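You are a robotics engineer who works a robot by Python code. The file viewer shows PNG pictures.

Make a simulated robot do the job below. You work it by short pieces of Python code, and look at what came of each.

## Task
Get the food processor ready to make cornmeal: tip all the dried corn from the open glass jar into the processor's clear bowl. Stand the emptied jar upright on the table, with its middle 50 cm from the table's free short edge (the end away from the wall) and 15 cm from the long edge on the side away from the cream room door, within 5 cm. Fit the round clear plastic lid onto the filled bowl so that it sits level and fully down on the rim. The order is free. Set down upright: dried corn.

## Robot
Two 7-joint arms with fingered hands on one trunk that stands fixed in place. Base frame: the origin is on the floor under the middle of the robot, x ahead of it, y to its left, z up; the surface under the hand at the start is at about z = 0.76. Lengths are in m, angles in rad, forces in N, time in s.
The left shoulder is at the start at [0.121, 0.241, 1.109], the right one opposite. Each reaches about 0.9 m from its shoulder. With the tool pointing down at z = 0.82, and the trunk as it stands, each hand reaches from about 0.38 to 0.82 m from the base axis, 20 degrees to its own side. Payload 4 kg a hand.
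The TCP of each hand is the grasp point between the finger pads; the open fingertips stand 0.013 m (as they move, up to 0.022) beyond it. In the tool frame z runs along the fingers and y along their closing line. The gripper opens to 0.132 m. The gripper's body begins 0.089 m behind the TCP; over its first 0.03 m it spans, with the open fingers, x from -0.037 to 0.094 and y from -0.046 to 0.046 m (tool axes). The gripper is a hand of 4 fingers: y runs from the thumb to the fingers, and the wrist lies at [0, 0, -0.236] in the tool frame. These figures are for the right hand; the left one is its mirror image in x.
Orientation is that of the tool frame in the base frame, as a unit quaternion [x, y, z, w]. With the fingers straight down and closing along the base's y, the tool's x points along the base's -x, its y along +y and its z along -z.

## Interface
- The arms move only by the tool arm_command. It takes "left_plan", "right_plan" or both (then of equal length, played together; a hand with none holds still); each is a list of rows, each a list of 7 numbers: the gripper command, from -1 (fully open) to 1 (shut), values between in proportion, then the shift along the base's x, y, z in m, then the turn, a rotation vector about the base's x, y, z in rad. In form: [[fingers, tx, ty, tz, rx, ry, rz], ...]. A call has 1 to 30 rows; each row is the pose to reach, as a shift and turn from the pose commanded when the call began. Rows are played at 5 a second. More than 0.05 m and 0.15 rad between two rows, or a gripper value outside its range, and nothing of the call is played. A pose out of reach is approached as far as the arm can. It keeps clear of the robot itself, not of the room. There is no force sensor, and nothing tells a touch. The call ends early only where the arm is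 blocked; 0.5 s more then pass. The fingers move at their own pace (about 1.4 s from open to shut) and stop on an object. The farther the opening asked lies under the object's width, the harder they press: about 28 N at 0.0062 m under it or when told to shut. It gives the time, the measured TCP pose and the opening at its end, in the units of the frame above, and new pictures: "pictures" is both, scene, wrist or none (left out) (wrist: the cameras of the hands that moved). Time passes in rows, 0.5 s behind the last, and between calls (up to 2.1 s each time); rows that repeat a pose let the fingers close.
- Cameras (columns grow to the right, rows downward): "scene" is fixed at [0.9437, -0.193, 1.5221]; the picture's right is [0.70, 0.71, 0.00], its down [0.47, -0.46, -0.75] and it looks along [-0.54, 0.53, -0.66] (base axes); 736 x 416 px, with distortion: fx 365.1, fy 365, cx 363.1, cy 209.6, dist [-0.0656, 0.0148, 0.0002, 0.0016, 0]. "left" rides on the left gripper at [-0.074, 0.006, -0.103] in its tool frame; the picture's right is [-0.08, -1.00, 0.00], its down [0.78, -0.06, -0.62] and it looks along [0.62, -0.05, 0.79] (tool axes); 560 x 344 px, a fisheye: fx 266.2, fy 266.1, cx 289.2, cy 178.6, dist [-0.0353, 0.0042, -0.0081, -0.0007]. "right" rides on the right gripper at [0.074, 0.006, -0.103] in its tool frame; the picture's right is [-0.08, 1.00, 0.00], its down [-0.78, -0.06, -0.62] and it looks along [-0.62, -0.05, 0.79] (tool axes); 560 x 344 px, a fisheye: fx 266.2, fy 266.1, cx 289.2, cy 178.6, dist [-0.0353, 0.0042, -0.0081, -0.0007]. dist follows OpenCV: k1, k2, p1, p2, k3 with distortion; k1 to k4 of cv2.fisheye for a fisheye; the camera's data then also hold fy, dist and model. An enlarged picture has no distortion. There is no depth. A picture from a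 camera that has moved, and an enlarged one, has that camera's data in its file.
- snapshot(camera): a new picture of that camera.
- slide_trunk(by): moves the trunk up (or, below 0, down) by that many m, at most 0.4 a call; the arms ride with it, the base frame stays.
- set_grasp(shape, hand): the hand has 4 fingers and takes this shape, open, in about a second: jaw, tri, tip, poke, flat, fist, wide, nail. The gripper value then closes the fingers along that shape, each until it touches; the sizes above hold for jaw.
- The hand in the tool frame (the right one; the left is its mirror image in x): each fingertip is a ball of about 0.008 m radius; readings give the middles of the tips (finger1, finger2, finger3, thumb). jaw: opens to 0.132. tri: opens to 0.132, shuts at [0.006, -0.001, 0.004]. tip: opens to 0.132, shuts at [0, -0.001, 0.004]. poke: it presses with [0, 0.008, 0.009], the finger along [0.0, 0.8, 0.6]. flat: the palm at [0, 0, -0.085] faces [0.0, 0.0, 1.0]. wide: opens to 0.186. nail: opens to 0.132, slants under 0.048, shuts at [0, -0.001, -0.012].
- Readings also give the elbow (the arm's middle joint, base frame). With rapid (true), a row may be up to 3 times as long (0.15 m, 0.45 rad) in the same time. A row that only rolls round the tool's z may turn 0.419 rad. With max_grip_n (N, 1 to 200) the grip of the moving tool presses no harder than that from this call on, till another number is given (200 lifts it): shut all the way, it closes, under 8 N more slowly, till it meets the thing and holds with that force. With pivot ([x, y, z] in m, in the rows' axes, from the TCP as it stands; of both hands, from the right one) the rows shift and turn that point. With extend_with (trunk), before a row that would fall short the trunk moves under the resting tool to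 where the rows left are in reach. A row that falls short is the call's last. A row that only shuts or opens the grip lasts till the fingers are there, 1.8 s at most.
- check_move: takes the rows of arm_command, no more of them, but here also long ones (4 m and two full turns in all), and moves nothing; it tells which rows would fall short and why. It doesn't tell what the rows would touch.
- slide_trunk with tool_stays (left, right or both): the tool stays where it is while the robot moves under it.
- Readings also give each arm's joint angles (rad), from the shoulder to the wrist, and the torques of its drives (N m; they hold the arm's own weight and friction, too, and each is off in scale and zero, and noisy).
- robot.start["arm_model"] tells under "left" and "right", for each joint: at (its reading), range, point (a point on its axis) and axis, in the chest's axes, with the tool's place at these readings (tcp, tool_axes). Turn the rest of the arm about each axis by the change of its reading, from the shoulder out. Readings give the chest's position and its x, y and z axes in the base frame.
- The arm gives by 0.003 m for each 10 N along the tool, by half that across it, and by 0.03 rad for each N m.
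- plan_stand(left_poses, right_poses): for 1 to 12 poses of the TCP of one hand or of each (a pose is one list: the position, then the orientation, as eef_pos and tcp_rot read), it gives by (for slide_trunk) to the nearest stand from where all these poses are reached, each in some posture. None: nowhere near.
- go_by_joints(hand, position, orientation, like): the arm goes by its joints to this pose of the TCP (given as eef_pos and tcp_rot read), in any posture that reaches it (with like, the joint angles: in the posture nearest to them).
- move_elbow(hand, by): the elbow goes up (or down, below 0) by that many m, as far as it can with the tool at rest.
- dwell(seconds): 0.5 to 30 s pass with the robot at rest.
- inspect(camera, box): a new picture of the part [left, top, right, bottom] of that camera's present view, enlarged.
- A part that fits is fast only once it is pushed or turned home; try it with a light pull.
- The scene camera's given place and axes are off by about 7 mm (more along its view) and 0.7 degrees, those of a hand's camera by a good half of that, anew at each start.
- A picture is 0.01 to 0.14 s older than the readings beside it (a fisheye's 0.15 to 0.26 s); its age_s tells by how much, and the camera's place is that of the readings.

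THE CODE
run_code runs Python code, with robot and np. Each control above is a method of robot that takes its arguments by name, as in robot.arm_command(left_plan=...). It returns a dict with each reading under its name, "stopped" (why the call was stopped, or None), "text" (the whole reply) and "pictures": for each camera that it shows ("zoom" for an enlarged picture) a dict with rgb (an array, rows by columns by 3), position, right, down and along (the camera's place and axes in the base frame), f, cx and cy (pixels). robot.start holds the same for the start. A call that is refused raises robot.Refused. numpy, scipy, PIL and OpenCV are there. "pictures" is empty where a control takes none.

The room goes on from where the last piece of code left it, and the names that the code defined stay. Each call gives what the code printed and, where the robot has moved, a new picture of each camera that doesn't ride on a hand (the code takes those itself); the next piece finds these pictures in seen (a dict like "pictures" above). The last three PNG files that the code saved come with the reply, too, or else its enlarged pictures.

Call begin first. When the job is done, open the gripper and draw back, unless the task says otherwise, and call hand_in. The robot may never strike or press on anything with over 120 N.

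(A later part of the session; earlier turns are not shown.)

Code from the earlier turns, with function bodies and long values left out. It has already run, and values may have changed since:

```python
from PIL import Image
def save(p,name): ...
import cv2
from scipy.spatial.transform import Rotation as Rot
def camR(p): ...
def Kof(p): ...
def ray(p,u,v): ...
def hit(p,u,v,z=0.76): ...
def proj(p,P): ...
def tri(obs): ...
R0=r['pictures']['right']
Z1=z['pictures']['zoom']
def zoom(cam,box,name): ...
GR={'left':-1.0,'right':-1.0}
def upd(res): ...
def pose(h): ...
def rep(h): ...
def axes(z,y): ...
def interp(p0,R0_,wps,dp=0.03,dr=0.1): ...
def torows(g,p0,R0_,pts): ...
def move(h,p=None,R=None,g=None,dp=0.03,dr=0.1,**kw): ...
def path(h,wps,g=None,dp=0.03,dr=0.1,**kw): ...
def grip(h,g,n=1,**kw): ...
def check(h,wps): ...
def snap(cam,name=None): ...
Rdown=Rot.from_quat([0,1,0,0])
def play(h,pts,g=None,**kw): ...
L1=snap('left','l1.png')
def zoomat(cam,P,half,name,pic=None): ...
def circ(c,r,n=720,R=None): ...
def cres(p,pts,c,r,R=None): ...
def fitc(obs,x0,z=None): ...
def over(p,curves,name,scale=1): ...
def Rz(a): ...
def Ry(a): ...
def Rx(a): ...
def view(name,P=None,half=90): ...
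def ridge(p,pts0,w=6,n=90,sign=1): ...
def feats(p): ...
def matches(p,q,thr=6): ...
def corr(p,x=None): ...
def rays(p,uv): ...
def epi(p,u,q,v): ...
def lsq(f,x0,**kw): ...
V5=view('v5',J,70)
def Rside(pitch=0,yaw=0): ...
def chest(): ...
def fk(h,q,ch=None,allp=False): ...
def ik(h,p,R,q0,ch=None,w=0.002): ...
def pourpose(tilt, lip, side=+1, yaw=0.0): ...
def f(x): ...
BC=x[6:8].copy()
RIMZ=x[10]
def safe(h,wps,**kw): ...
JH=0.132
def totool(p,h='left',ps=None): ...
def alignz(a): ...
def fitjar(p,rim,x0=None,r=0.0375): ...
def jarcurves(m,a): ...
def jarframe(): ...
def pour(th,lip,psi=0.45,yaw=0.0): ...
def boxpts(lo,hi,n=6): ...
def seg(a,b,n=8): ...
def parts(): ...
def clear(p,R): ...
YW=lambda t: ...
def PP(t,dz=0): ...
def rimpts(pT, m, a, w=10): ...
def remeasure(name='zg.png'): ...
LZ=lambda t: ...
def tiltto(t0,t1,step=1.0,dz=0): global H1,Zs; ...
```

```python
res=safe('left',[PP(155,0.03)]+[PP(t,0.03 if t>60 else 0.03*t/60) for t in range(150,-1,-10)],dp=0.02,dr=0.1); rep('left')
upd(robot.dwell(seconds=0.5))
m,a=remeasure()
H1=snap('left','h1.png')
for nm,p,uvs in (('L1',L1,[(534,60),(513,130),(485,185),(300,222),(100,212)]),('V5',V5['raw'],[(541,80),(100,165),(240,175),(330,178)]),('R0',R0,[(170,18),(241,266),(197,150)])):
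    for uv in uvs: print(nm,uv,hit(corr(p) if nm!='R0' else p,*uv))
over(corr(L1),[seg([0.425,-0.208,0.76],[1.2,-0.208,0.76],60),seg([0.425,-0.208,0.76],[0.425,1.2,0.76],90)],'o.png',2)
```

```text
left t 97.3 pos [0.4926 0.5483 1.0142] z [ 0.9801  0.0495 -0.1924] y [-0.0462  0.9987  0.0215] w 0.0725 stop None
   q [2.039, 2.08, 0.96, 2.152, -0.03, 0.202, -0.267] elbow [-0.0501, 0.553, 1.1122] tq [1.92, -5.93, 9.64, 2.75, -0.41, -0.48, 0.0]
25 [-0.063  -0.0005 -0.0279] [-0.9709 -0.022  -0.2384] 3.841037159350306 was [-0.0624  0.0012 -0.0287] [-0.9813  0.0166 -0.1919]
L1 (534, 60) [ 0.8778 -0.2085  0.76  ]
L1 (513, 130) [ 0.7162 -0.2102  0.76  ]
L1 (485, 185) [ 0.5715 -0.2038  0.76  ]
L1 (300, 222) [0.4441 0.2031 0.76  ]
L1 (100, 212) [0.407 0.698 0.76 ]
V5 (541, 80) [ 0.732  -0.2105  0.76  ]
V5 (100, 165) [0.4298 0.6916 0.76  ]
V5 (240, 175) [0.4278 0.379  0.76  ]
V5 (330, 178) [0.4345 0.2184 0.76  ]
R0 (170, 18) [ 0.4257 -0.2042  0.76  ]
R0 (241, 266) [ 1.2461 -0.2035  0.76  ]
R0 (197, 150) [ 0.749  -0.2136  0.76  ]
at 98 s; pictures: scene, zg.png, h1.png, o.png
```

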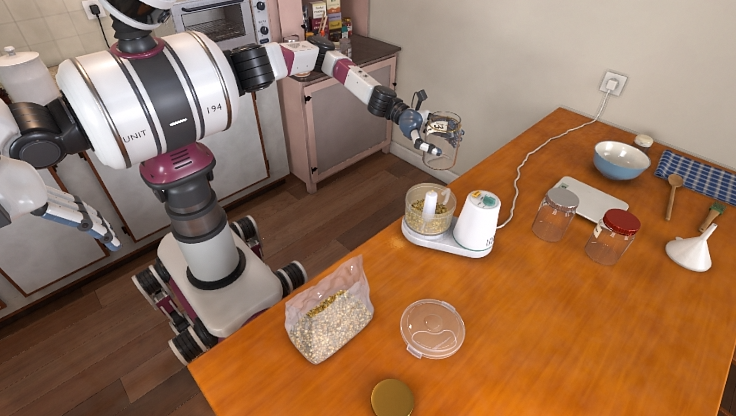

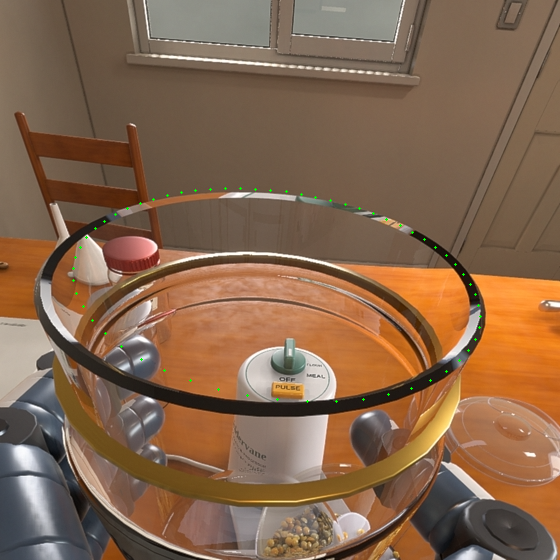

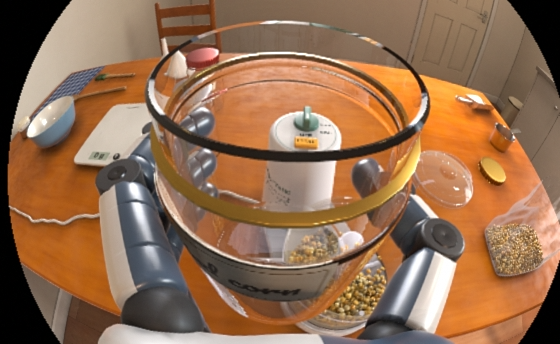

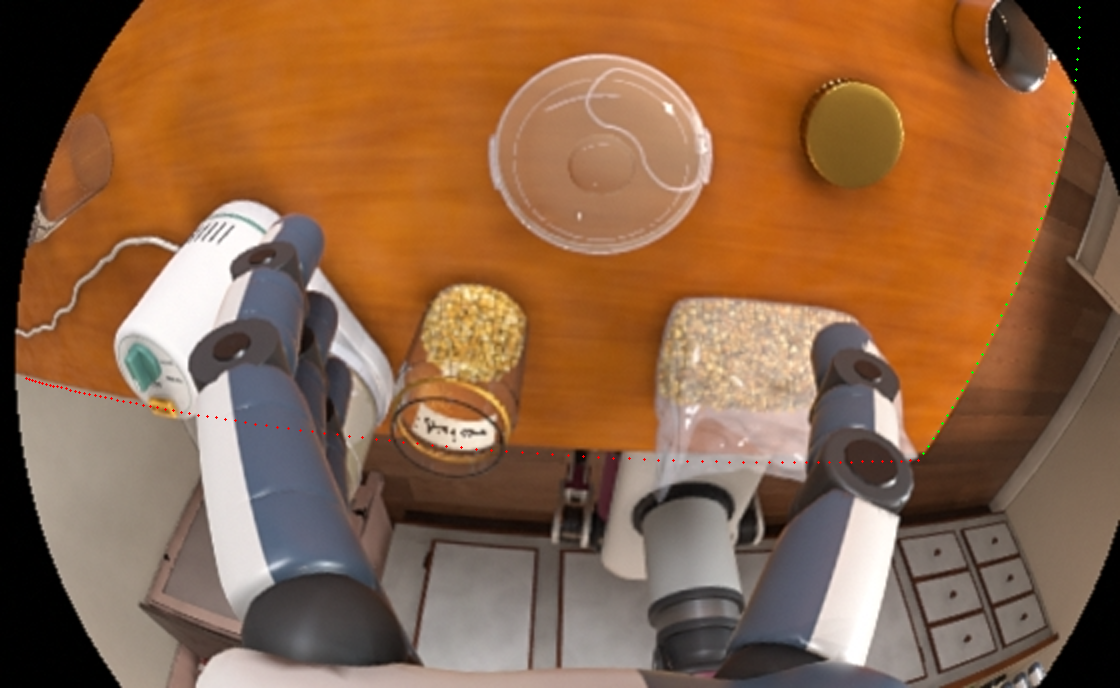

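```python
Z=zoom('left',[150,0,440,200],'zg.png'); T=totool(Z)
rim=[(250,195),(170,201),(110,217),(62,247),(41,295),(62,340),(120,378),(200,402),(290,409),(370,400),(440,373),(470,343),(480,308),(460,262),(410,228),(330,203)]
m,a,e=fitjar(T,rim); print(m,a,e,np.degrees(np.arctan2(a[2],-a[0])))
JM,JA=m.copy(),a.copy()
over(totool(H1),jarcurves(m,a),'o.png',2)
TG=np.array([0.578,0.291])
def jarpose(xy,zb,yaw=0.03):
    R=Rz(yaw)*jarframe().inv(); return np.r_[xy,zb+JH]-R.apply(JM),R
print(jarpose(TG,0.76))
wps=[jarpose([0.55,0.44],0.95),jarpose(TG+[0,0.01],0.94),jarpose(TG,0.86),jarpose(TG,0.79)]
res=safe('left',wps,dp=0.022); rep('left'); upd(robot.dwell(seconds=0.5))
H1=snap('left','h1.png'); Zs=zoom('scene',[330,180,470,310],'zs.png')
```

```text
[-0.0634  0.003  -0.0325] [-0.9781  0.0307 -0.206 ] 0.7049033447229923 -11.893072019664846
(array([0.5968, 0.2906, 0.8232]), Rotation.from_matrix(array([[-0.2067, -0.0235,  0.9781],
                            [ 0.0252,  0.9993,  0.0294],
                            [-0.9781,  0.0307, -0.206 ]])))
left t 102.6 pos [0.5967 0.2883 0.8531] z [ 0.9787  0.0279 -0.2036] y [-0.0227  0.9994  0.0279] w 0.0722 stop None
   q [1.662, 0.789, 0.576, 2.016, -0.489, 1.403, 0.819] elbow [0.3319, 0.4753, 1.153] tq [14.65, -0.19, 6.26, 1.6, -0.96, 1.12, -0.07]
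at 103 s; pictures: scene, o.png, h1.png, zs.png
```

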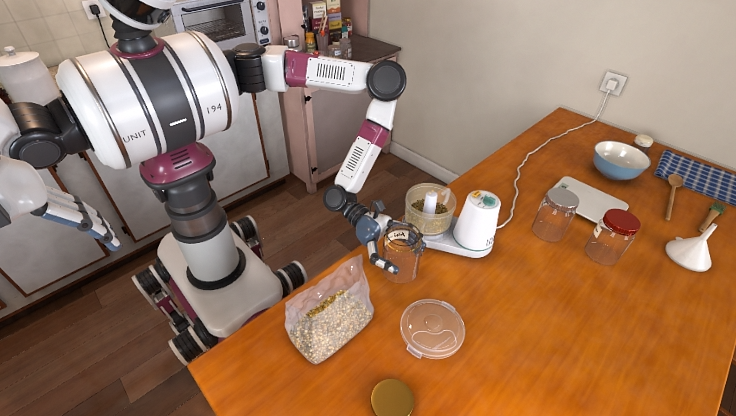

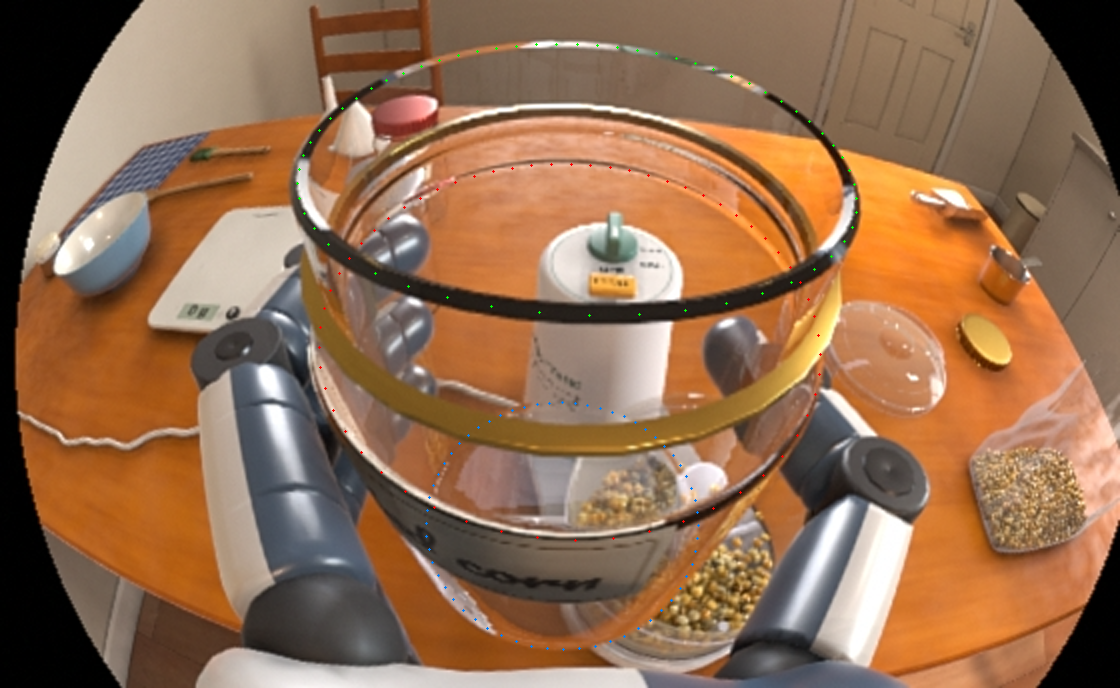

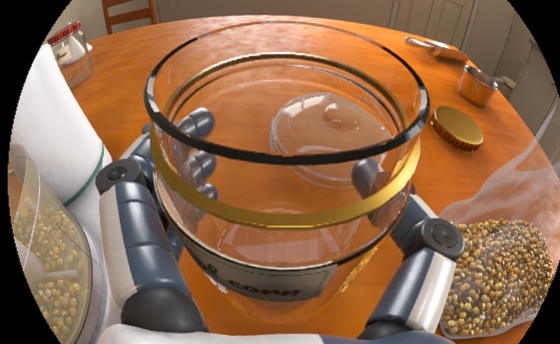

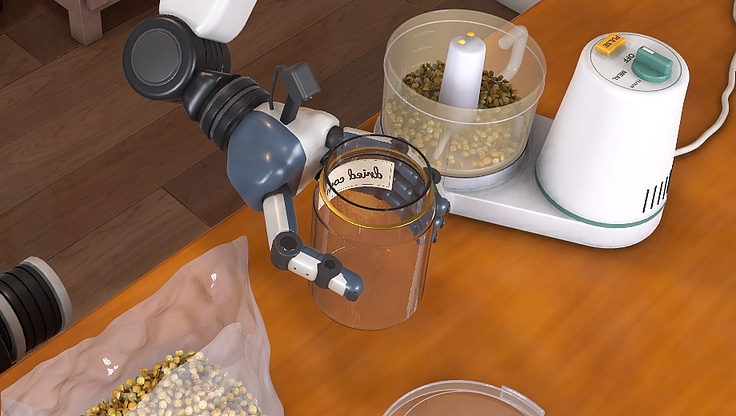

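```python
ims=[]
for zb in (0.768,0.763,0.760,0.758):
    res=move('left',*jarpose(TG,zb),dp=0.005); upd(robot.dwell(seconds=0.5)); rep('left'); ims.append(snap('left')['rgb'])
Image.fromarray(np.vstack([np.hstack(ims[:2]),np.hstack(ims[2:])])).save('o.png')
Zs=zoom('scene',[350,200,450,300],'zs.png')
```

```text
left t 105.0 pos [0.5977 0.2927 0.8317] z [ 0.9783  0.028  -0.2051] y [-0.0227  0.9994  0.028 ] w 0.0722 stop None
   q [1.604, 0.766, 0.576, 1.955, -0.513, 1.407, 0.857] elbow [0.3321, 0.4699, 1.1378] tq [15.0, 0.4, 5.65, 1.55, -0.98, 1.11, -0.07]
left t 106.2 pos [0.5951 0.2889 0.8255] z [ 0.9783  0.028  -0.2051] y [-0.0227  0.9994  0.028 ] w 0.0722 stop None
   q [1.588, 0.754, 0.579, 1.946, -0.513, 1.415, 0.86] elbow [0.3353, 0.4631, 1.135] tq [14.32, 0.09, 5.59, 1.73, -1.02, 1.2, -0.07]
left t 107.4 pos [0.598  0.2917 0.8235] z [ 0.9765  0.0299 -0.2132] y [-0.0235  0.9992  0.0324] w 0.0721 stop None
   q [1.592, 0.754, 0.578, 1.937, -0.508, 1.403, 0.86] elbow [0.3375, 0.4621, 1.1328] tq [13.41, 0.32, 4.85, 1.47, -0.72, 0.85, -0.06]
left t 108.3 pos [0.5975 0.2913 0.8234] z [ 0.9797  0.031  -0.198 ] y [-0.0253  0.9992  0.031 ] w 0.0722 stop None
   q [1.581, 0.75, 0.579, 1.93, -0.52, 1.415, 0.867] elbow [0.3356, 0.4607, 1.1317] tq [10.56, -0.1, 3.17, 2.74, -0.12, -0.29, -0.07]
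at 108 s; pictures: scene, o.png, zs.png
```

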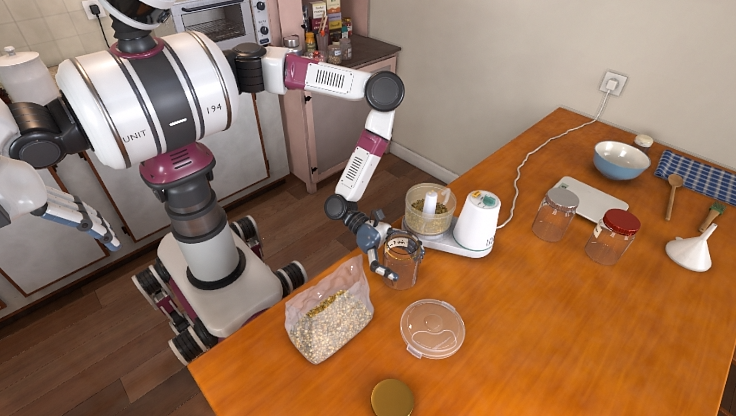

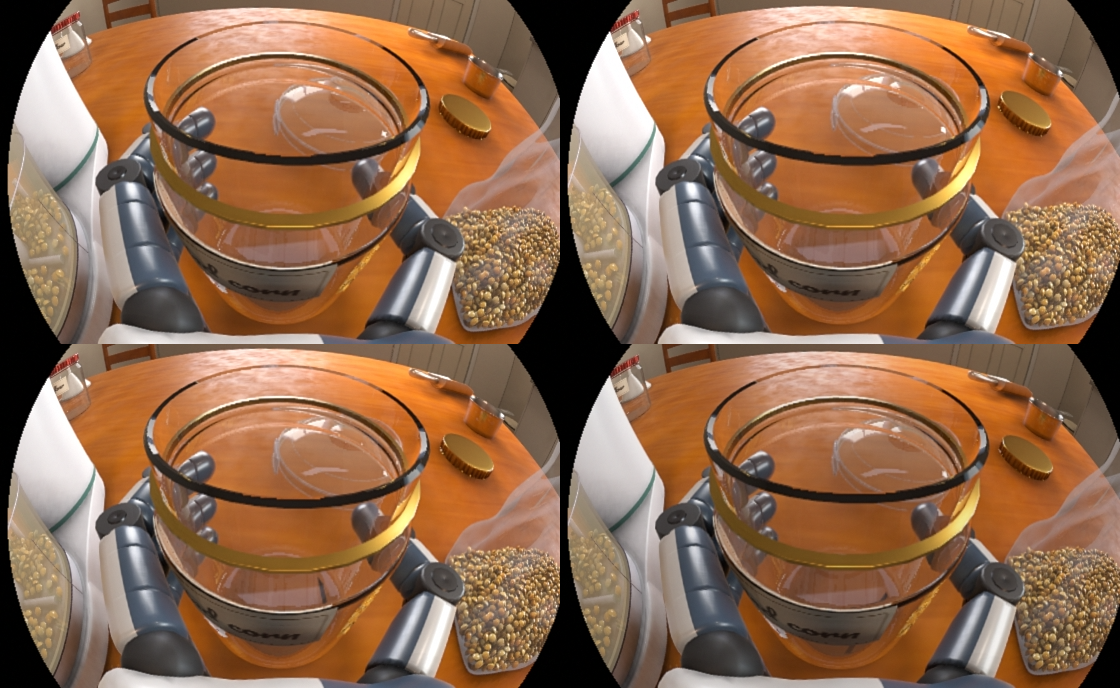

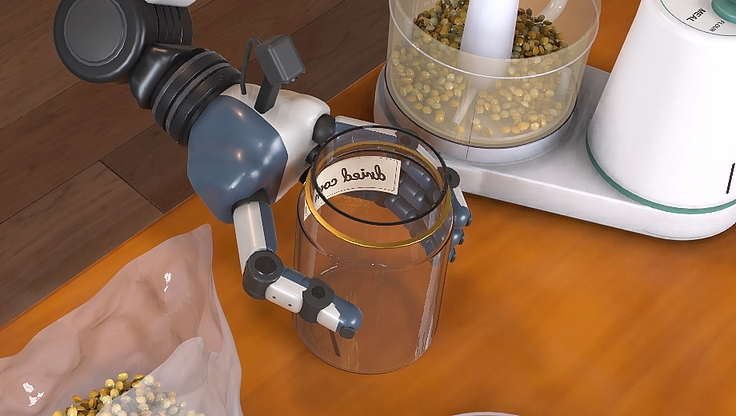

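```python
res=grip('left',-0.3); print(res['left_gripper_width'])
res=grip('left',-0.72,n=2); rep('left')
H1=snap('left','h1.png')
P,R=pose('left')
res=safe('left',[(P+[-0.095,0.002,0.008],R)],dp=0.012); rep('left'); upd(robot.dwell(seconds=0.5))
V10=view('v10'); over(corr(V10['raw']),[circ(np.r_[TG,0.76],0.044,60),circ(np.r_[TG,0.892],0.0375,60)],'o.png',2)
Zs=zoom('scene',[330,180,470,310],'zs.png')
```

```text
0.0866
left t 110.7 pos [0.5945 0.2897 0.8216] z [ 0.9791  0.0325 -0.2007] y [-0.0265  0.9991  0.0325] w 0.1131 stop None
   q [1.574, 0.747, 0.581, 1.929, -0.52, 1.421, 0.867] elbow [0.3367, 0.4645, 1.13] tq [12.95, 0.23, 4.6, 1.32, -0.62, 0.73, -0.03]
left t 112.8 pos [0.5009 0.2917 0.8302] z [ 0.9791  0.0325 -0.2007] y [-0.0265  0.9991  0.0325] w 0.1132 stop None
   q [1.529, 0.831, 0.485, 2.168, -0.656, 1.646, 0.803] elbow [0.3126, 0.4843, 1.1225] tq [9.8, 0.38, 3.64, 2.81, -0.75, 0.83, -0.01]
at 113 s; pictures: scene, h1.png, o.png, zs.png
```

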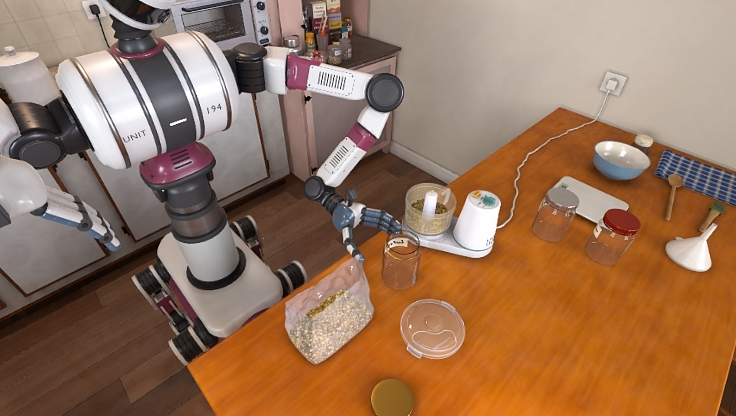

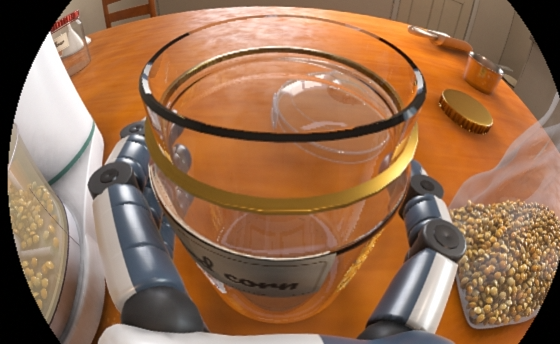

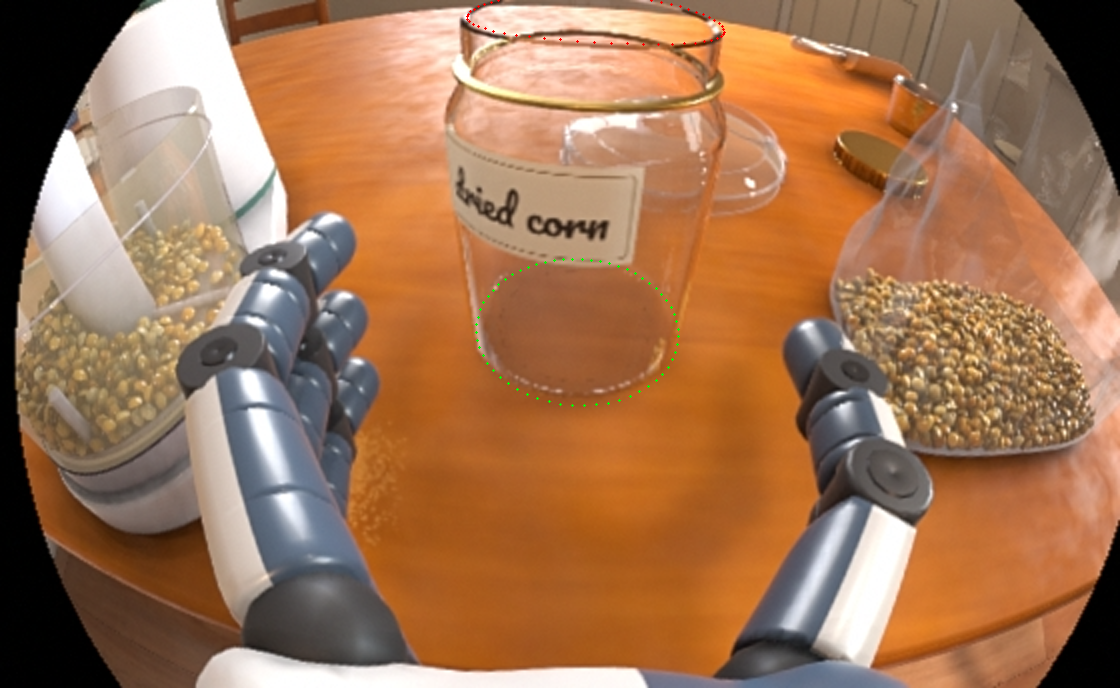

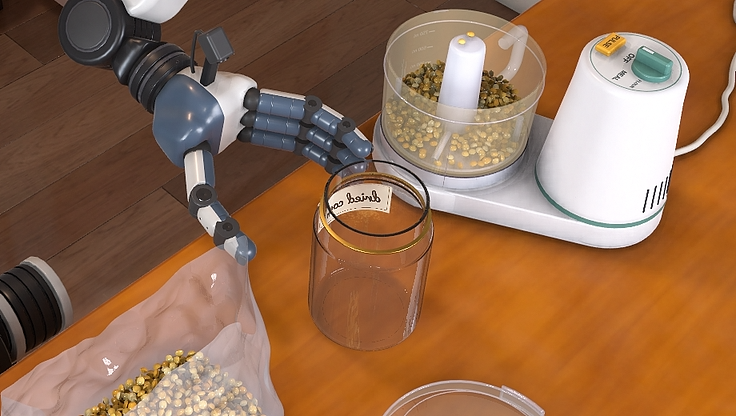

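```python
P,R=pose('left')
res=safe('left',[([0.505,0.305,0.88],R),([0.52,0.32,0.95],R),([0.58,0.36,1.02],R),([0.64,0.42,1.17],Rside(0.4,0.1))],dp=0.03); rep('left')
res=upd(robot.slide_trunk(by=-0.07)); rep('left'); print(res['chest position'],res['chest axes'],res['trunk travel left (down, up)'])
check('left',[([0.62,0.44,1.1],Rside(0.9,0)),([0.57,0.47,1.03],Rdown),([0.53,0.478,0.92],Rdown),([0.73,0.23,1.0],Rdown),([0.73,0.23,0.78],Rdown)])
```

```text
left t 116.8 pos [0.6407 0.4212 1.1704] z [ 0.9153  0.0962 -0.3911] y [-0.103   0.9947  0.0037] w 0.1132 stop None
   q [2.962, 1.105, 0.262, 2.073, 0.709, 0.663, -0.108] elbow [0.1504, 0.5437, 1.333] tq [8.83, -11.65, 7.84, -2.12, -0.63, -0.01, 0.03]
left t 118.3 pos [0.6394 0.4202 1.1028] z [ 0.9167  0.0936 -0.3886] y [-0.1003  0.995   0.003 ] w 0.1132 stop None
   q [2.983, 1.457, 0.654, 2.208, 0.815, 0.942, -0.48] elbow [0.1649, 0.5813, 1.1521] tq [7.01, -12.82, 7.33, -1.57, -0.69, -0.45, -0.03]
[0.0982, 0.0001, 1.1153] [[0.9631, 0.0, -0.2692], [0.0, 1.0, 0.0], [0.2692, 0.0, 0.9631]] [-0.127, 0.224]
every row is in reach
left fingertips at the last pose, as now bent (base frame): [[0.754, 0.296, 0.772], [0.731, 0.296, 0.772], [0.708, 0.296, 0.772], [0.731, 0.165, 0.773]]
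at 118 s; pictures: scene
```

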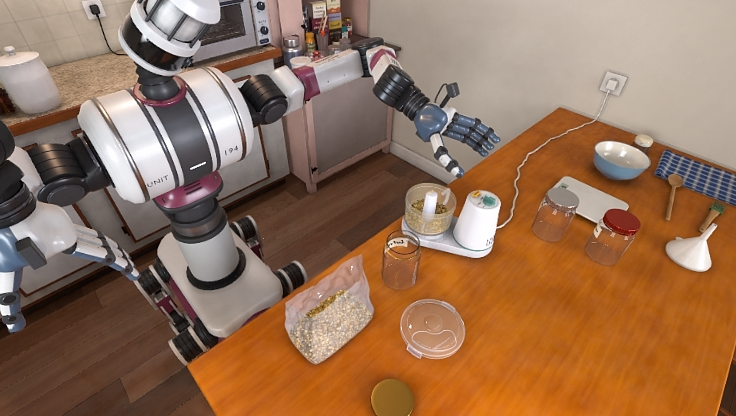

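```python
CMD={}
def setcmd(h): CMD[h]=pose(h)
ERR=[]
def play(h,pts,g=None,**kw):
    if g is not None: GR[h]=g
    i=0
    while i<len(pts):
        p0,Ra=CMD[h]; ch=pts[i:i+30]
        res=upd(robot.arm_command(**{h+'_plan':torows(GR[h],p0,Ra,ch)},**kw)); i+=30
        CMD[h]=(np.array(ch[-1][0],float),ch[-1][1])
        p,R=pose(h); e=p-ch[-1][0]; er=(R*ch[-1][1].inv()).as_rotvec(); ERR.append(np.r_[e,er])
        if res['stopped'] or np.linalg.norm(e)>0.008 or np.linalg.norm(er)>0.05 or 'out of reach' in res['text']:
            print('STOPPED/SHORT',res['stopped'],e,er,[l for l in res['text'].split('\n') if 'reach' in l or 'block' in l]); res['bad']=True; setcmd(h); break
    return res
def move(h,p=None,R=None,g=None,dp=0.03,dr=0.1,**kw): return play(h,interp(*CMD[h],[(p,R)],dp,dr),g,**kw)
def path(h,wps,g=None,dp=0.03,dr=0.1,**kw): return play(h,interp(*CMD[h],wps,dp,dr),g,**kw)
setcmd('left'); setcmd('right')
res=safe('left',[([0.62,0.44,1.1],Rside(0.9,0)),([0.57,0.47,1.03],Rdown)],dr=0.12); rep('left'); print(ERR)
upd(robot.dwell(seconds=0.5))
V11=view('v11',[0.515,0.478,0.89],45); save(V11['wide'],'v11w.png'); save(V11['raw'],'v11r.png')
```

```text
left t 121.6 pos [0.5715 0.4709 1.0259] z [ 0.002 -0.002 -1.   ] y [-0.002  1.    -0.002] w 0.1132 stop None
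   q [2.562, 1.105, 1.007, 1.475, 1.864, 1.693, -1.272] elbow [0.2613, 0.5364, 1.2157] tq [11.81, -9.25, 7.46, -1.72, 0.0, -0.02, 0.04]
[array([ 0.0015,  0.0009, -0.0041, -0.002 , -0.002 ,  0.002 ])]
at 122 s; pictures: scene, v11.png, v11w.png, v11r.png
```

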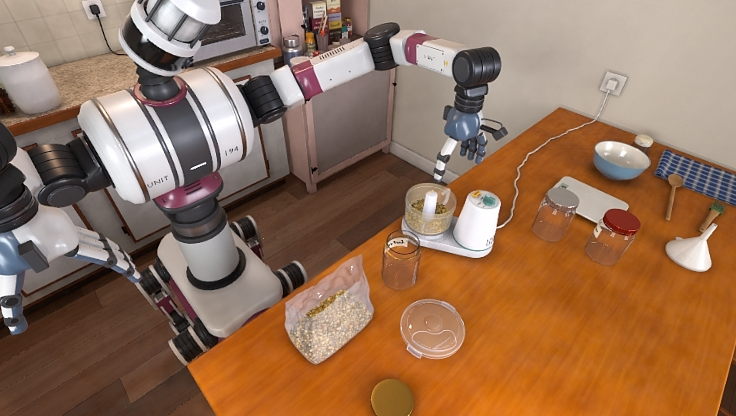

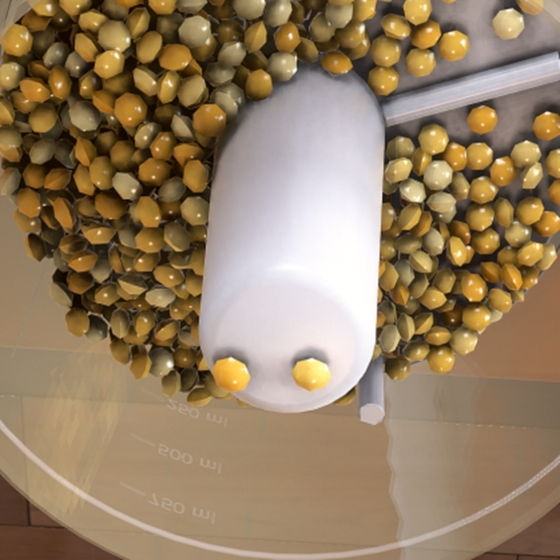

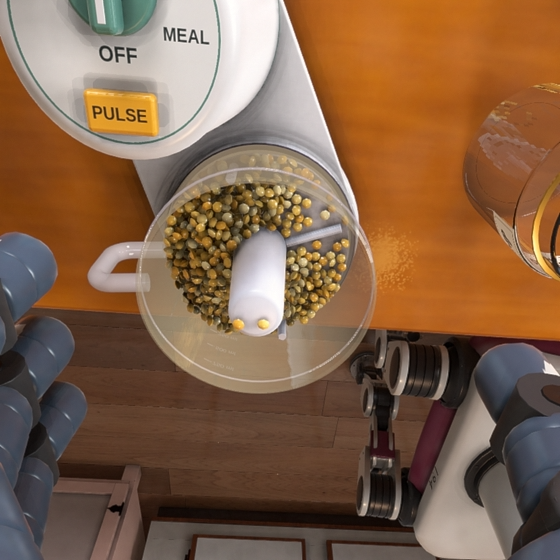

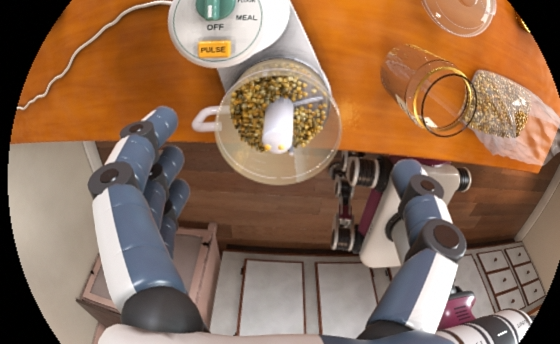

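```python
def recmd(h,n=1):
    e=np.mean(ERR[-n:],axis=0); p,R=CMD[h]; CMD[h]=(p+e[:3],Rot.from_rotvec(e[3:])*R); ERR.clear(); print('recmd',e)
recmd('left')
pz=corr(V11['zoom'])
K1=hit(pz,231,374,0.8997);K2=hit(pz,311,373,0.8997); print(K1,K2,hit(pz,288,338,0.898))
res=grip('left',0.0,n=2); print(res['left_gripper_width'],res['left_fingertips'])
th=np.array(res['left_fingertips'][3]); thw=Rdown.apply(th)
KX=(K1[0]+K2[0])/2-(pz and (hit(pz,288,338,0.898)[0]-BC[0]))*0.5
print('KX',KX)
res=safe('left',[(np.array([KX,0.452,0.95])-thw,Rdown),(np.array([KX,0.452,0.908])-thw,Rdown)],dp=0.015); rep('left'); print(ERR)
upd(robot.dwell(seconds=0.5))
V12=view('v12',[0.512,0.47,0.90],70)
Zs=zoom('scene',[405,170,460,220],'zs.png')
```

```text
recmd [ 0.0015  0.0009 -0.0041 -0.002  -0.002   0.002 ]
[0.5087 0.4866 0.8997] [0.5099 0.4729 0.8997] [0.5155 0.4772 0.898 ]
0.0652 [[-0.0227, 0.0404, 0.0048], [0.0003, 0.041, 0.0045], [0.0231, 0.041, 0.0049], [-0.0004, -0.0416, 0.0032]]
KX 0.5090995685178847
left t 127.1 pos [0.5069 0.4943 0.9127] z [ 0.002 -0.002 -1.   ] y [-0.002  1.    -0.002] w 0.0653 stop None
   q [2.527, 1.382, 0.902, 1.775, 1.689, 1.552, -1.222] elbow [0.2037, 0.5745, 1.1507] tq [8.64, -10.06, 7.94, -0.72, 0.02, -0.06, -0.05]
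[array([-0.0018,  0.0007,  0.0015, -0.002 , -0.002 ,  0.002 ])]
at 128 s; pictures: scene, v12.png, zs.png
```

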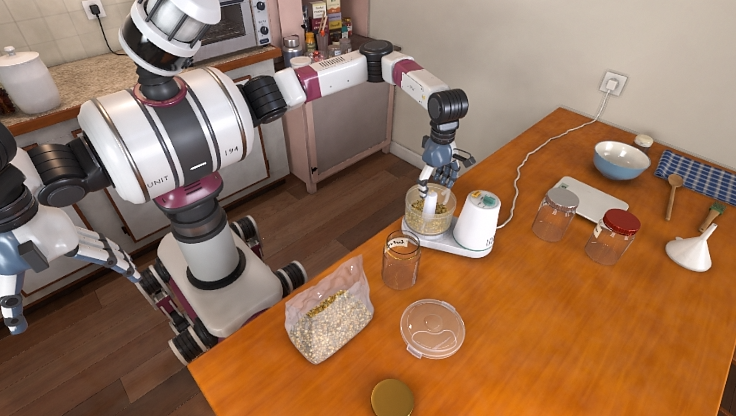

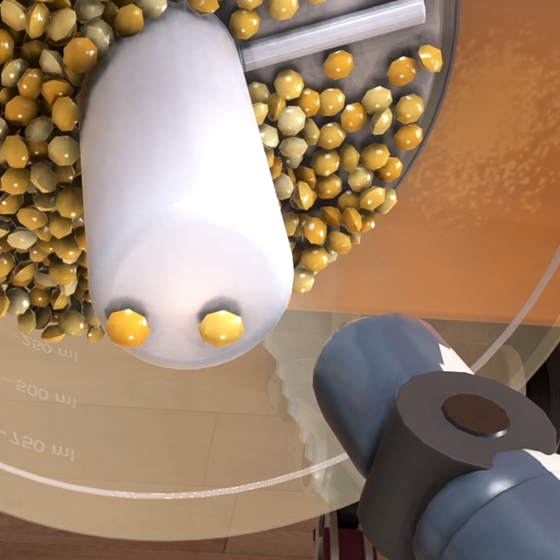

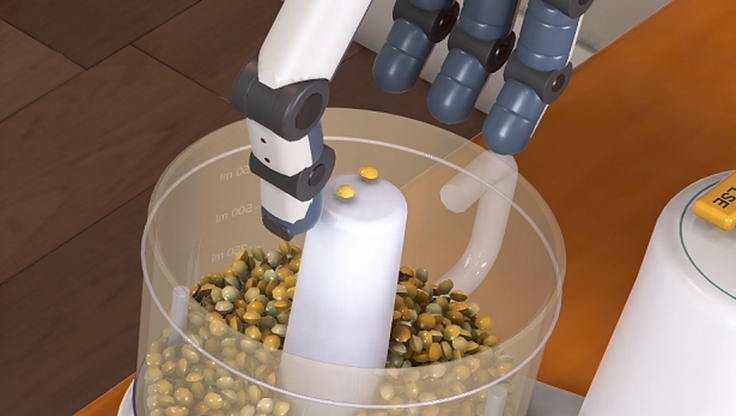

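```python
print(tri([(corr(V11['zoom']),231,374),(corr(V12['zoom']),127,329)]),tri([(corr(V11['zoom']),311,373),(corr(V12['zoom']),222,328)]))
P,R=pose('left'); tw=P+R.apply(th); print('thumb',tw, proj(corr(V12['zoom']),tw))
c0=CMD['left'][0]
d=np.array([KX-tw[0],0,0.9075-tw[2]]); print(d)
move('left',c0+d); 
res=move('left',c0+d+[0,0.044,0],dp=0.003); rep('left'); print(ERR[-1])
upd(robot.dwell(seconds=0.5))
V13=view('v13',[0.512,0.48,0.90],70)
Zs=zoom('scene',[405,170,460,220],'zs.png')
```

```text
(array([0.5068, 0.4867, 0.8966]), [array([-0.0549,  0.1552]), array([ 0.065 , -0.1779])]) (array([0.5093, 0.4729, 0.8986]), [array([ 0.0215, -0.0865]), array([-0.0267,  0.0999])])
thumb [0.5077 0.4527 0.9098] [[370.256  390.7361]]
[ 0.0014  0.     -0.0023]
STOPPED/SHORT None [ 0.0012 -0.006   0.0082] [-0.024 -0.002 -0.008] []
left t 131.6 pos [0.5113 0.5316 0.9171] z [ 0.0019 -0.024  -0.9997] y [ 0.008   0.9997 -0.024 ] w 0.0683 stop None
   q [2.532, 1.401, 0.901, 1.648, 1.703, 1.567, -1.368] elbow [0.1941, 0.5762, 1.1459] tq [4.47, -7.0, 3.06, -3.98, -3.74, 0.34, 0.09]
[ 0.0012 -0.006   0.0082 -0.024  -0.002  -0.008 ]
at 132 s; pictures: scene, v13.png, zs.png
```

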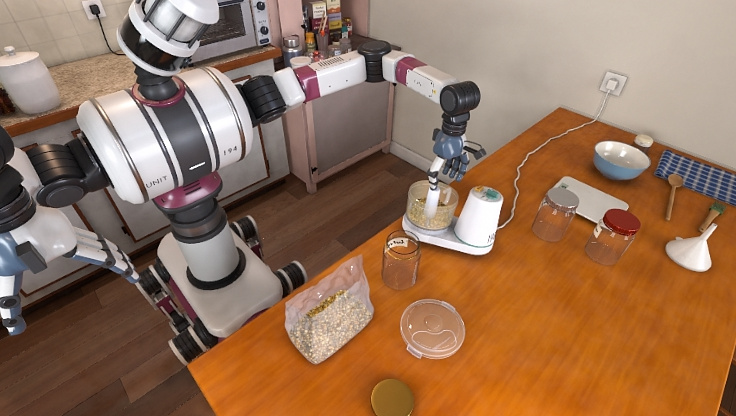

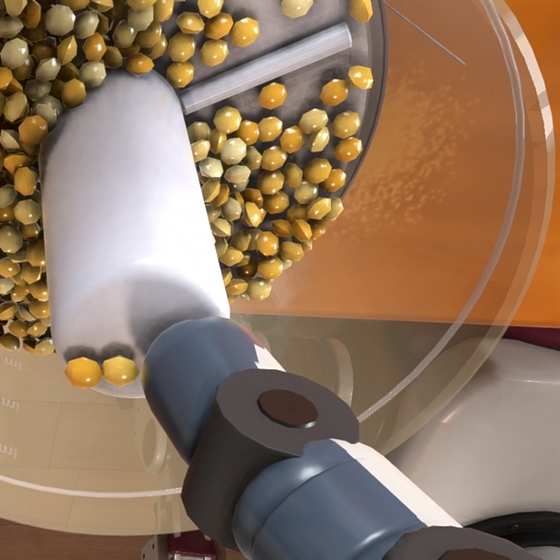

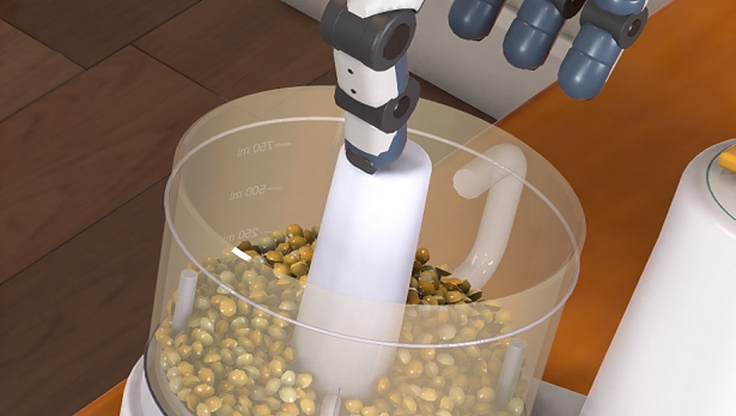

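```python
CMD['left']=(c0+d+[0,0.044,0],Rdown)
def raw(h,pts):
    p0,Ra=CMD[h]; res=upd(robot.arm_command(**{h+'_plan':torows(GR[h],p0,Ra,pts)})); CMD[h]=(np.array(pts[-1][0],float),pts[-1][1])
    p,R=pose(h); e=np.r_[p-pts[-1][0],(R*pts[-1][1].inv()).as_rotvec()]; ERR.append(e); print('err',e,'stop',res['stopped']); return res
res=raw('left',interp(*CMD['left'],[(c0+d+[0,0.022,0.001],Rdown)],0.0015)); rep('left')
Zs=zoom('scene',[385,160,515,270],'zs.png')
V14=view('v14',[0.512,0.48,0.90],70)
```

```text
err [ 0.0004 -0.0017  0.0037 -0.006   0.002   0.    ] stop None
left t 136.0 pos [0.5105 0.5139 0.9136] z [-0.002 -0.006 -1.   ] y [-0.     1.    -0.006] w 0.0596 stop None
   q [2.532, 1.391, 0.897, 1.71, 1.691, 1.56, -1.29] elbow [0.1981, 0.5741, 1.1517] tq [7.36, -9.9, 6.37, -1.02, -0.7, 0.11, -0.01]
at 136 s; pictures: scene, zs.png, v14.png
```

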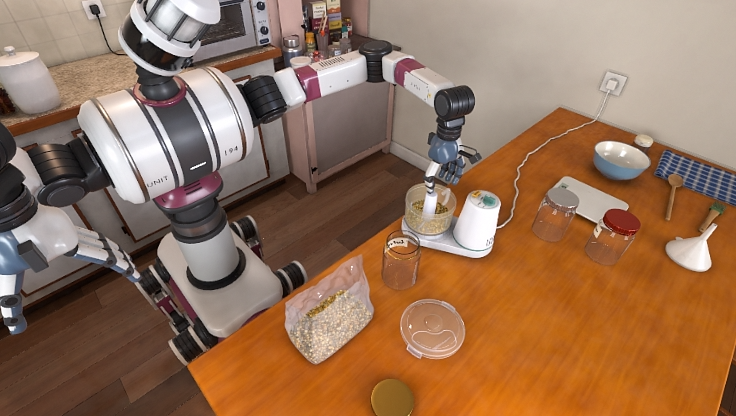

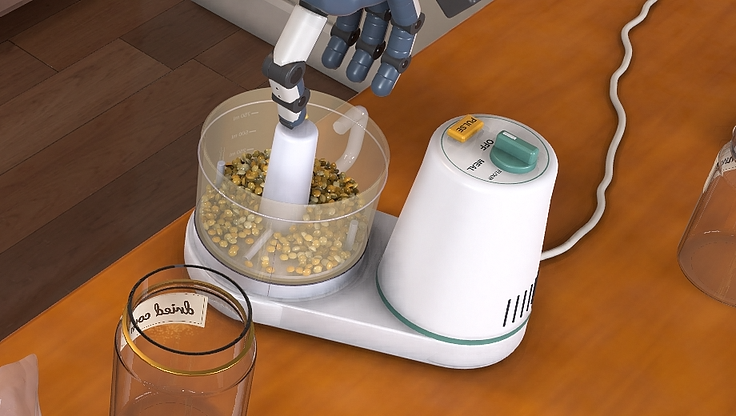

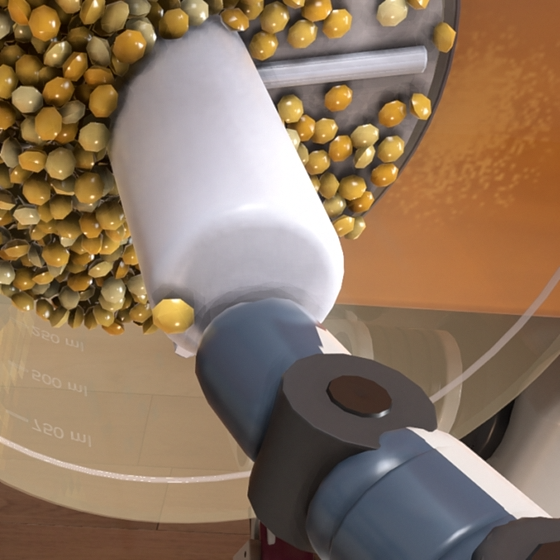

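```python
cc=CMD['left'][0]
res=raw('left',interp(*CMD['left'],[(cc+[0,0,0.008],Rdown)],0.001)+interp(cc+[0,0,0.008],Rdown,[(cc+[0,0,0.03],Rdown)],0.008)); rep('left')
upd(robot.dwell(seconds=0.5))
V15=view('v15',[0.512,0.48,0.90],70)
res=safe('left',[([0.57,0.47,1.03],Rdown)],g=-1); upd(robot.dwell(seconds=0.5)); rep('left')
V16=view('v16',[0.515,0.478,0.87],80)
Zn=zoom('scene',[360,160,520,300],'zn.png')
Image.fromarray(cv2.addWeighted(Zn['rgb'],0.5,Z1['rgb'],0.5,0)).save('o.png')
over(corr(V16['zoom']),[circ(np.r_[BC,0.87],0.068,90),circ(np.r_[BC,RIMZ],0.067,90)],'v16.png')
save(V15['zoom'],'v15.png')
```

```text
err [-0.0015 -0.0003  0.0016  0.      0.004   0.004 ] stop None
left t 139.5 pos [0.5086 0.5153 0.9415] z [-0.004 -0.    -1.   ] y [-0.004  1.     0.   ] w 0.0666 stop None
   q [2.578, 1.381, 0.92, 1.7, 1.707, 1.628, -1.29] elbow [0.199, 0.5706, 1.1589] tq [8.54, -11.28, 8.26, -1.17, 0.05, 0.1, 0.05]
left t 141.8 pos [0.5712 0.4708 1.0303] z [-0.004 -0.    -1.   ] y [-0.004  1.     0.   ] w 0.1312 stop None
   q [2.587, 1.096, 0.984, 1.475, 1.876, 1.696, -1.267] elbow [0.263, 0.5368, 1.2202] tq [11.98, -9.86, 7.7, -1.45, 0.05, 0.0, 0.03]
at 142 s; pictures: scene, o.png, v16.png, v15.png
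```

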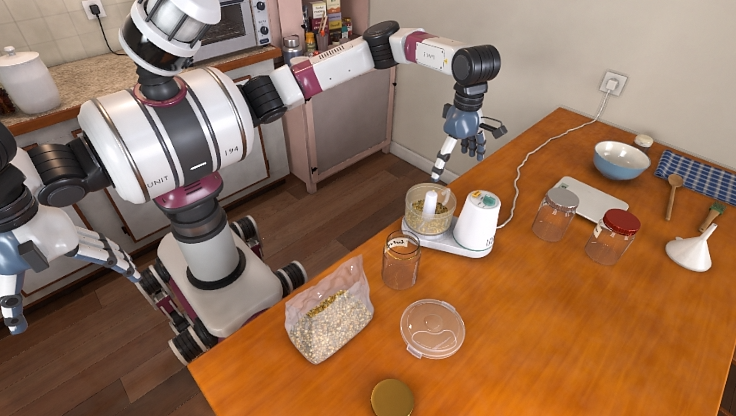

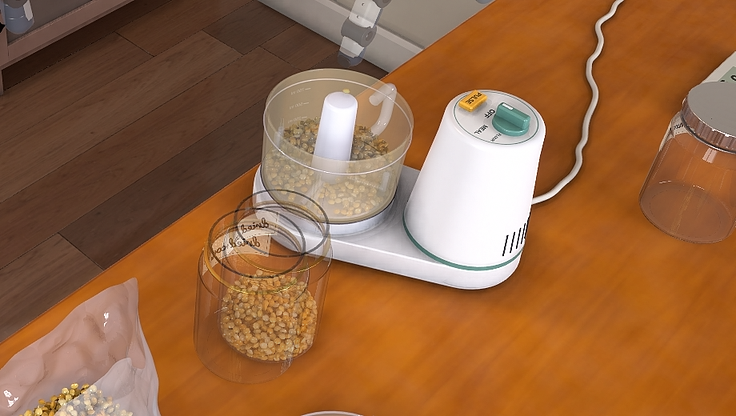

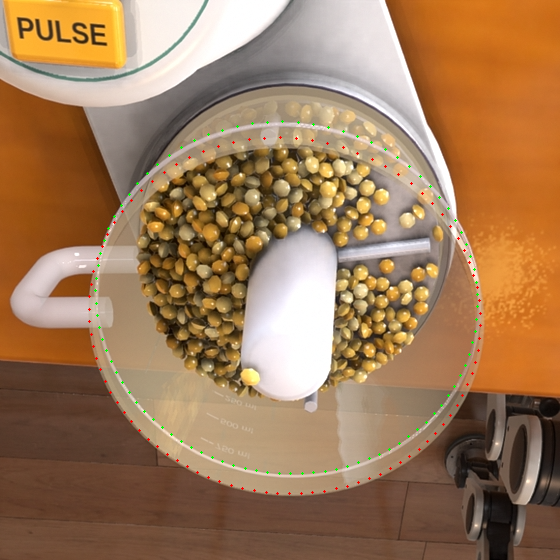

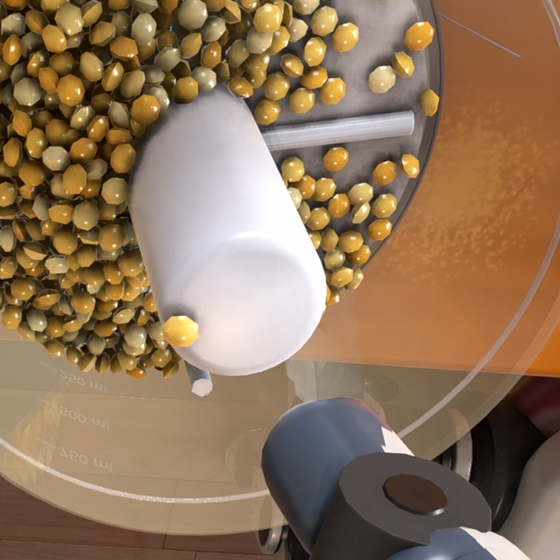

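```python
K=hit(corr(V15['zoom']),181,330,0.9); print(K,tri([(corr(V15['zoom']),181,330),(corr(V16['zoom']),250,376)]))
res=grip('left',0.0,n=2); th=np.array(res['left_fingertips'][3]); thw=Rdown.apply(th); print(th)
start=np.array([K[0],K[1]-0.016,0])-thw; start[2]=0.925
res=safe('left',[(start+[0,0,0.03],Rdown),(start,Rdown)],dp=0.015); print(ERR[-1]); rep('left')
def stepto(p,n=2):
    res=raw('left',interp(*CMD['left'],[(np.array(p),None)],0.002)); P,R=pose('left'); print('  P',P,'tq',res['left_joint torques'],res['left_gripper_width']); return res
off=ERR[-1][:3].copy(); 
stepto(start-off+[0,0,-0.006]); stepto(start-off+[0,0,-0.0085])
V17=view('v17',[0.512,0.48,0.90],60)
Zs=zoom('scene',[405,170,460,220],'zs.png')
```

```text
[0.5109 0.4899 0.9   ] (array([0.5093, 0.4894, 0.8982]), [array([0.2687, 3.2275]), array([-0.2101, -1.7396])])
[-0.0001 -0.0421  0.0043]
[-0.0016  0.0003  0.0012  0.002   0.006   0.004 ]
left t 146.3 pos [0.5092 0.5163 0.9262] z [-0.006  0.002 -1.   ] y [-0.004  1.     0.002] w 0.065 stop None
   q [2.567, 1.382, 0.888, 1.705, 1.698, 1.59, -1.29] elbow [0.1982, 0.5745, 1.1522] tq [9.36, -9.71, 8.07, -0.15, 0.01, -0.05, 0.05]
err [-0.001  -0.0003  0.0007  0.002   0.004   0.004 ] stop None
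  P [0.5115 0.5155 0.9185] tq [8.96, -9.86, 8.36, -0.34, -0.07, -0.04, 0.0] 0.065
err [ 0.0006 -0.0014  0.0001  0.002   0.004   0.004 ] stop None
  P [0.5131 0.5144 0.9154] tq [8.9, -10.07, 8.27, -0.21, -0.05, -0.05, 0.0] 0.065
at 148 s; pictures: scene, v17.png, zs.png
```

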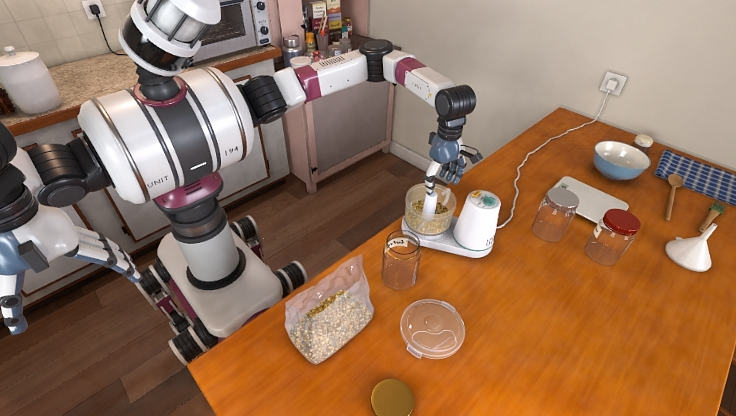

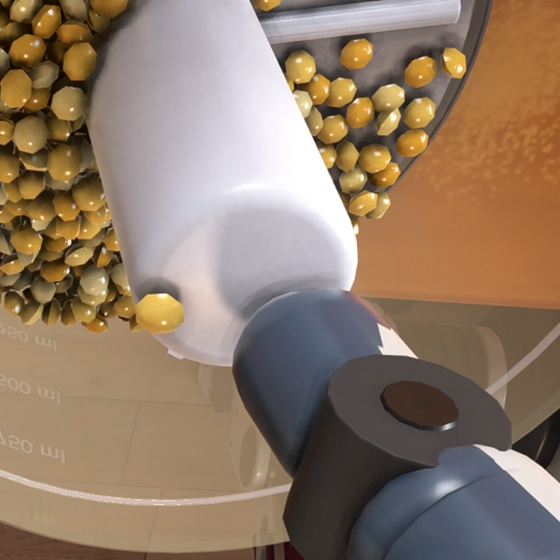

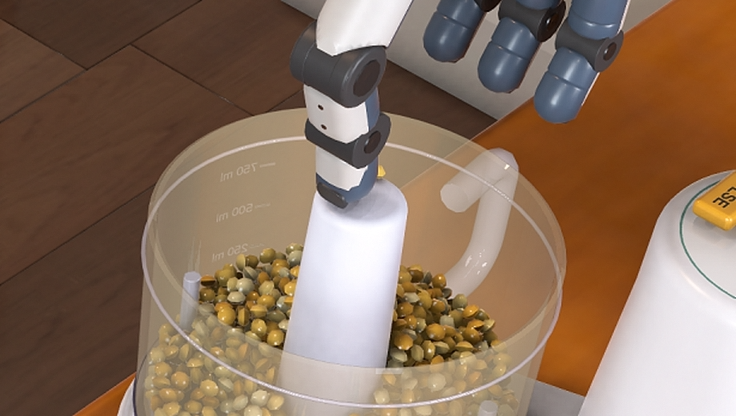

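```python
ims=[]
for k in range(5):
    res=stepto(CMD['left'][0]+[-0.0005,0.004,0]); 
    ims.append(cv2.resize(zoomat('left',[0.512,0.485,0.90],50,'t.png')['rgb'],(370,370)))
    if abs(res['left_joint torques'][4])>0.4 or abs(res['left_joint torques'][5])>0.4: print('load'); break
while len(ims)<6: ims.append(np.zeros_like(ims[0]))
Image.fromarray(np.vstack([np.hstack(ims[:3]),np.hstack(ims[3:])])).save('o.png')
Zs=zoom('scene',[405,170,460,220],'zs.png')
```

```text
err [-0.0005  0.0006 -0.      0.      0.004   0.004 ] stop None
  P [0.5115 0.5204 0.9153] tq [9.46, -10.01, 8.2, -0.78, -0.08, 0.01, 0.01] 0.065
err [-0.0012 -0.0015  0.0007  0.      0.004   0.004 ] stop None
  P [0.5103 0.5223 0.916 ] tq [9.51, -9.79, 8.09, -0.67, 0.01, 0.01, 0.0] 0.065
err [ 0.0002 -0.0017  0.0018  0.      0.004   0.004 ] stop None
  P [0.5112 0.5261 0.9171] tq [8.44, -10.94, 8.02, -0.8, 0.08, -0.02, 0.01] 0.065
err [-0.0027 -0.0016  0.0014  0.      0.004   0.004 ] stop None
  P [0.5078 0.5302 0.9167] tq [9.41, -10.0, 8.17, -0.82, -0.06, 0.01, -0.05] 0.065
err [-0.001  -0.001   0.0003  0.      0.004   0.004 ] stop None
  P [0.509  0.5348 0.9156] tq [9.34, -10.36, 8.28, -0.71, -0.04, -0.01, -0.02] 0.065
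at 153 s; pictures: scene, t.png, o.png, zs.png
```

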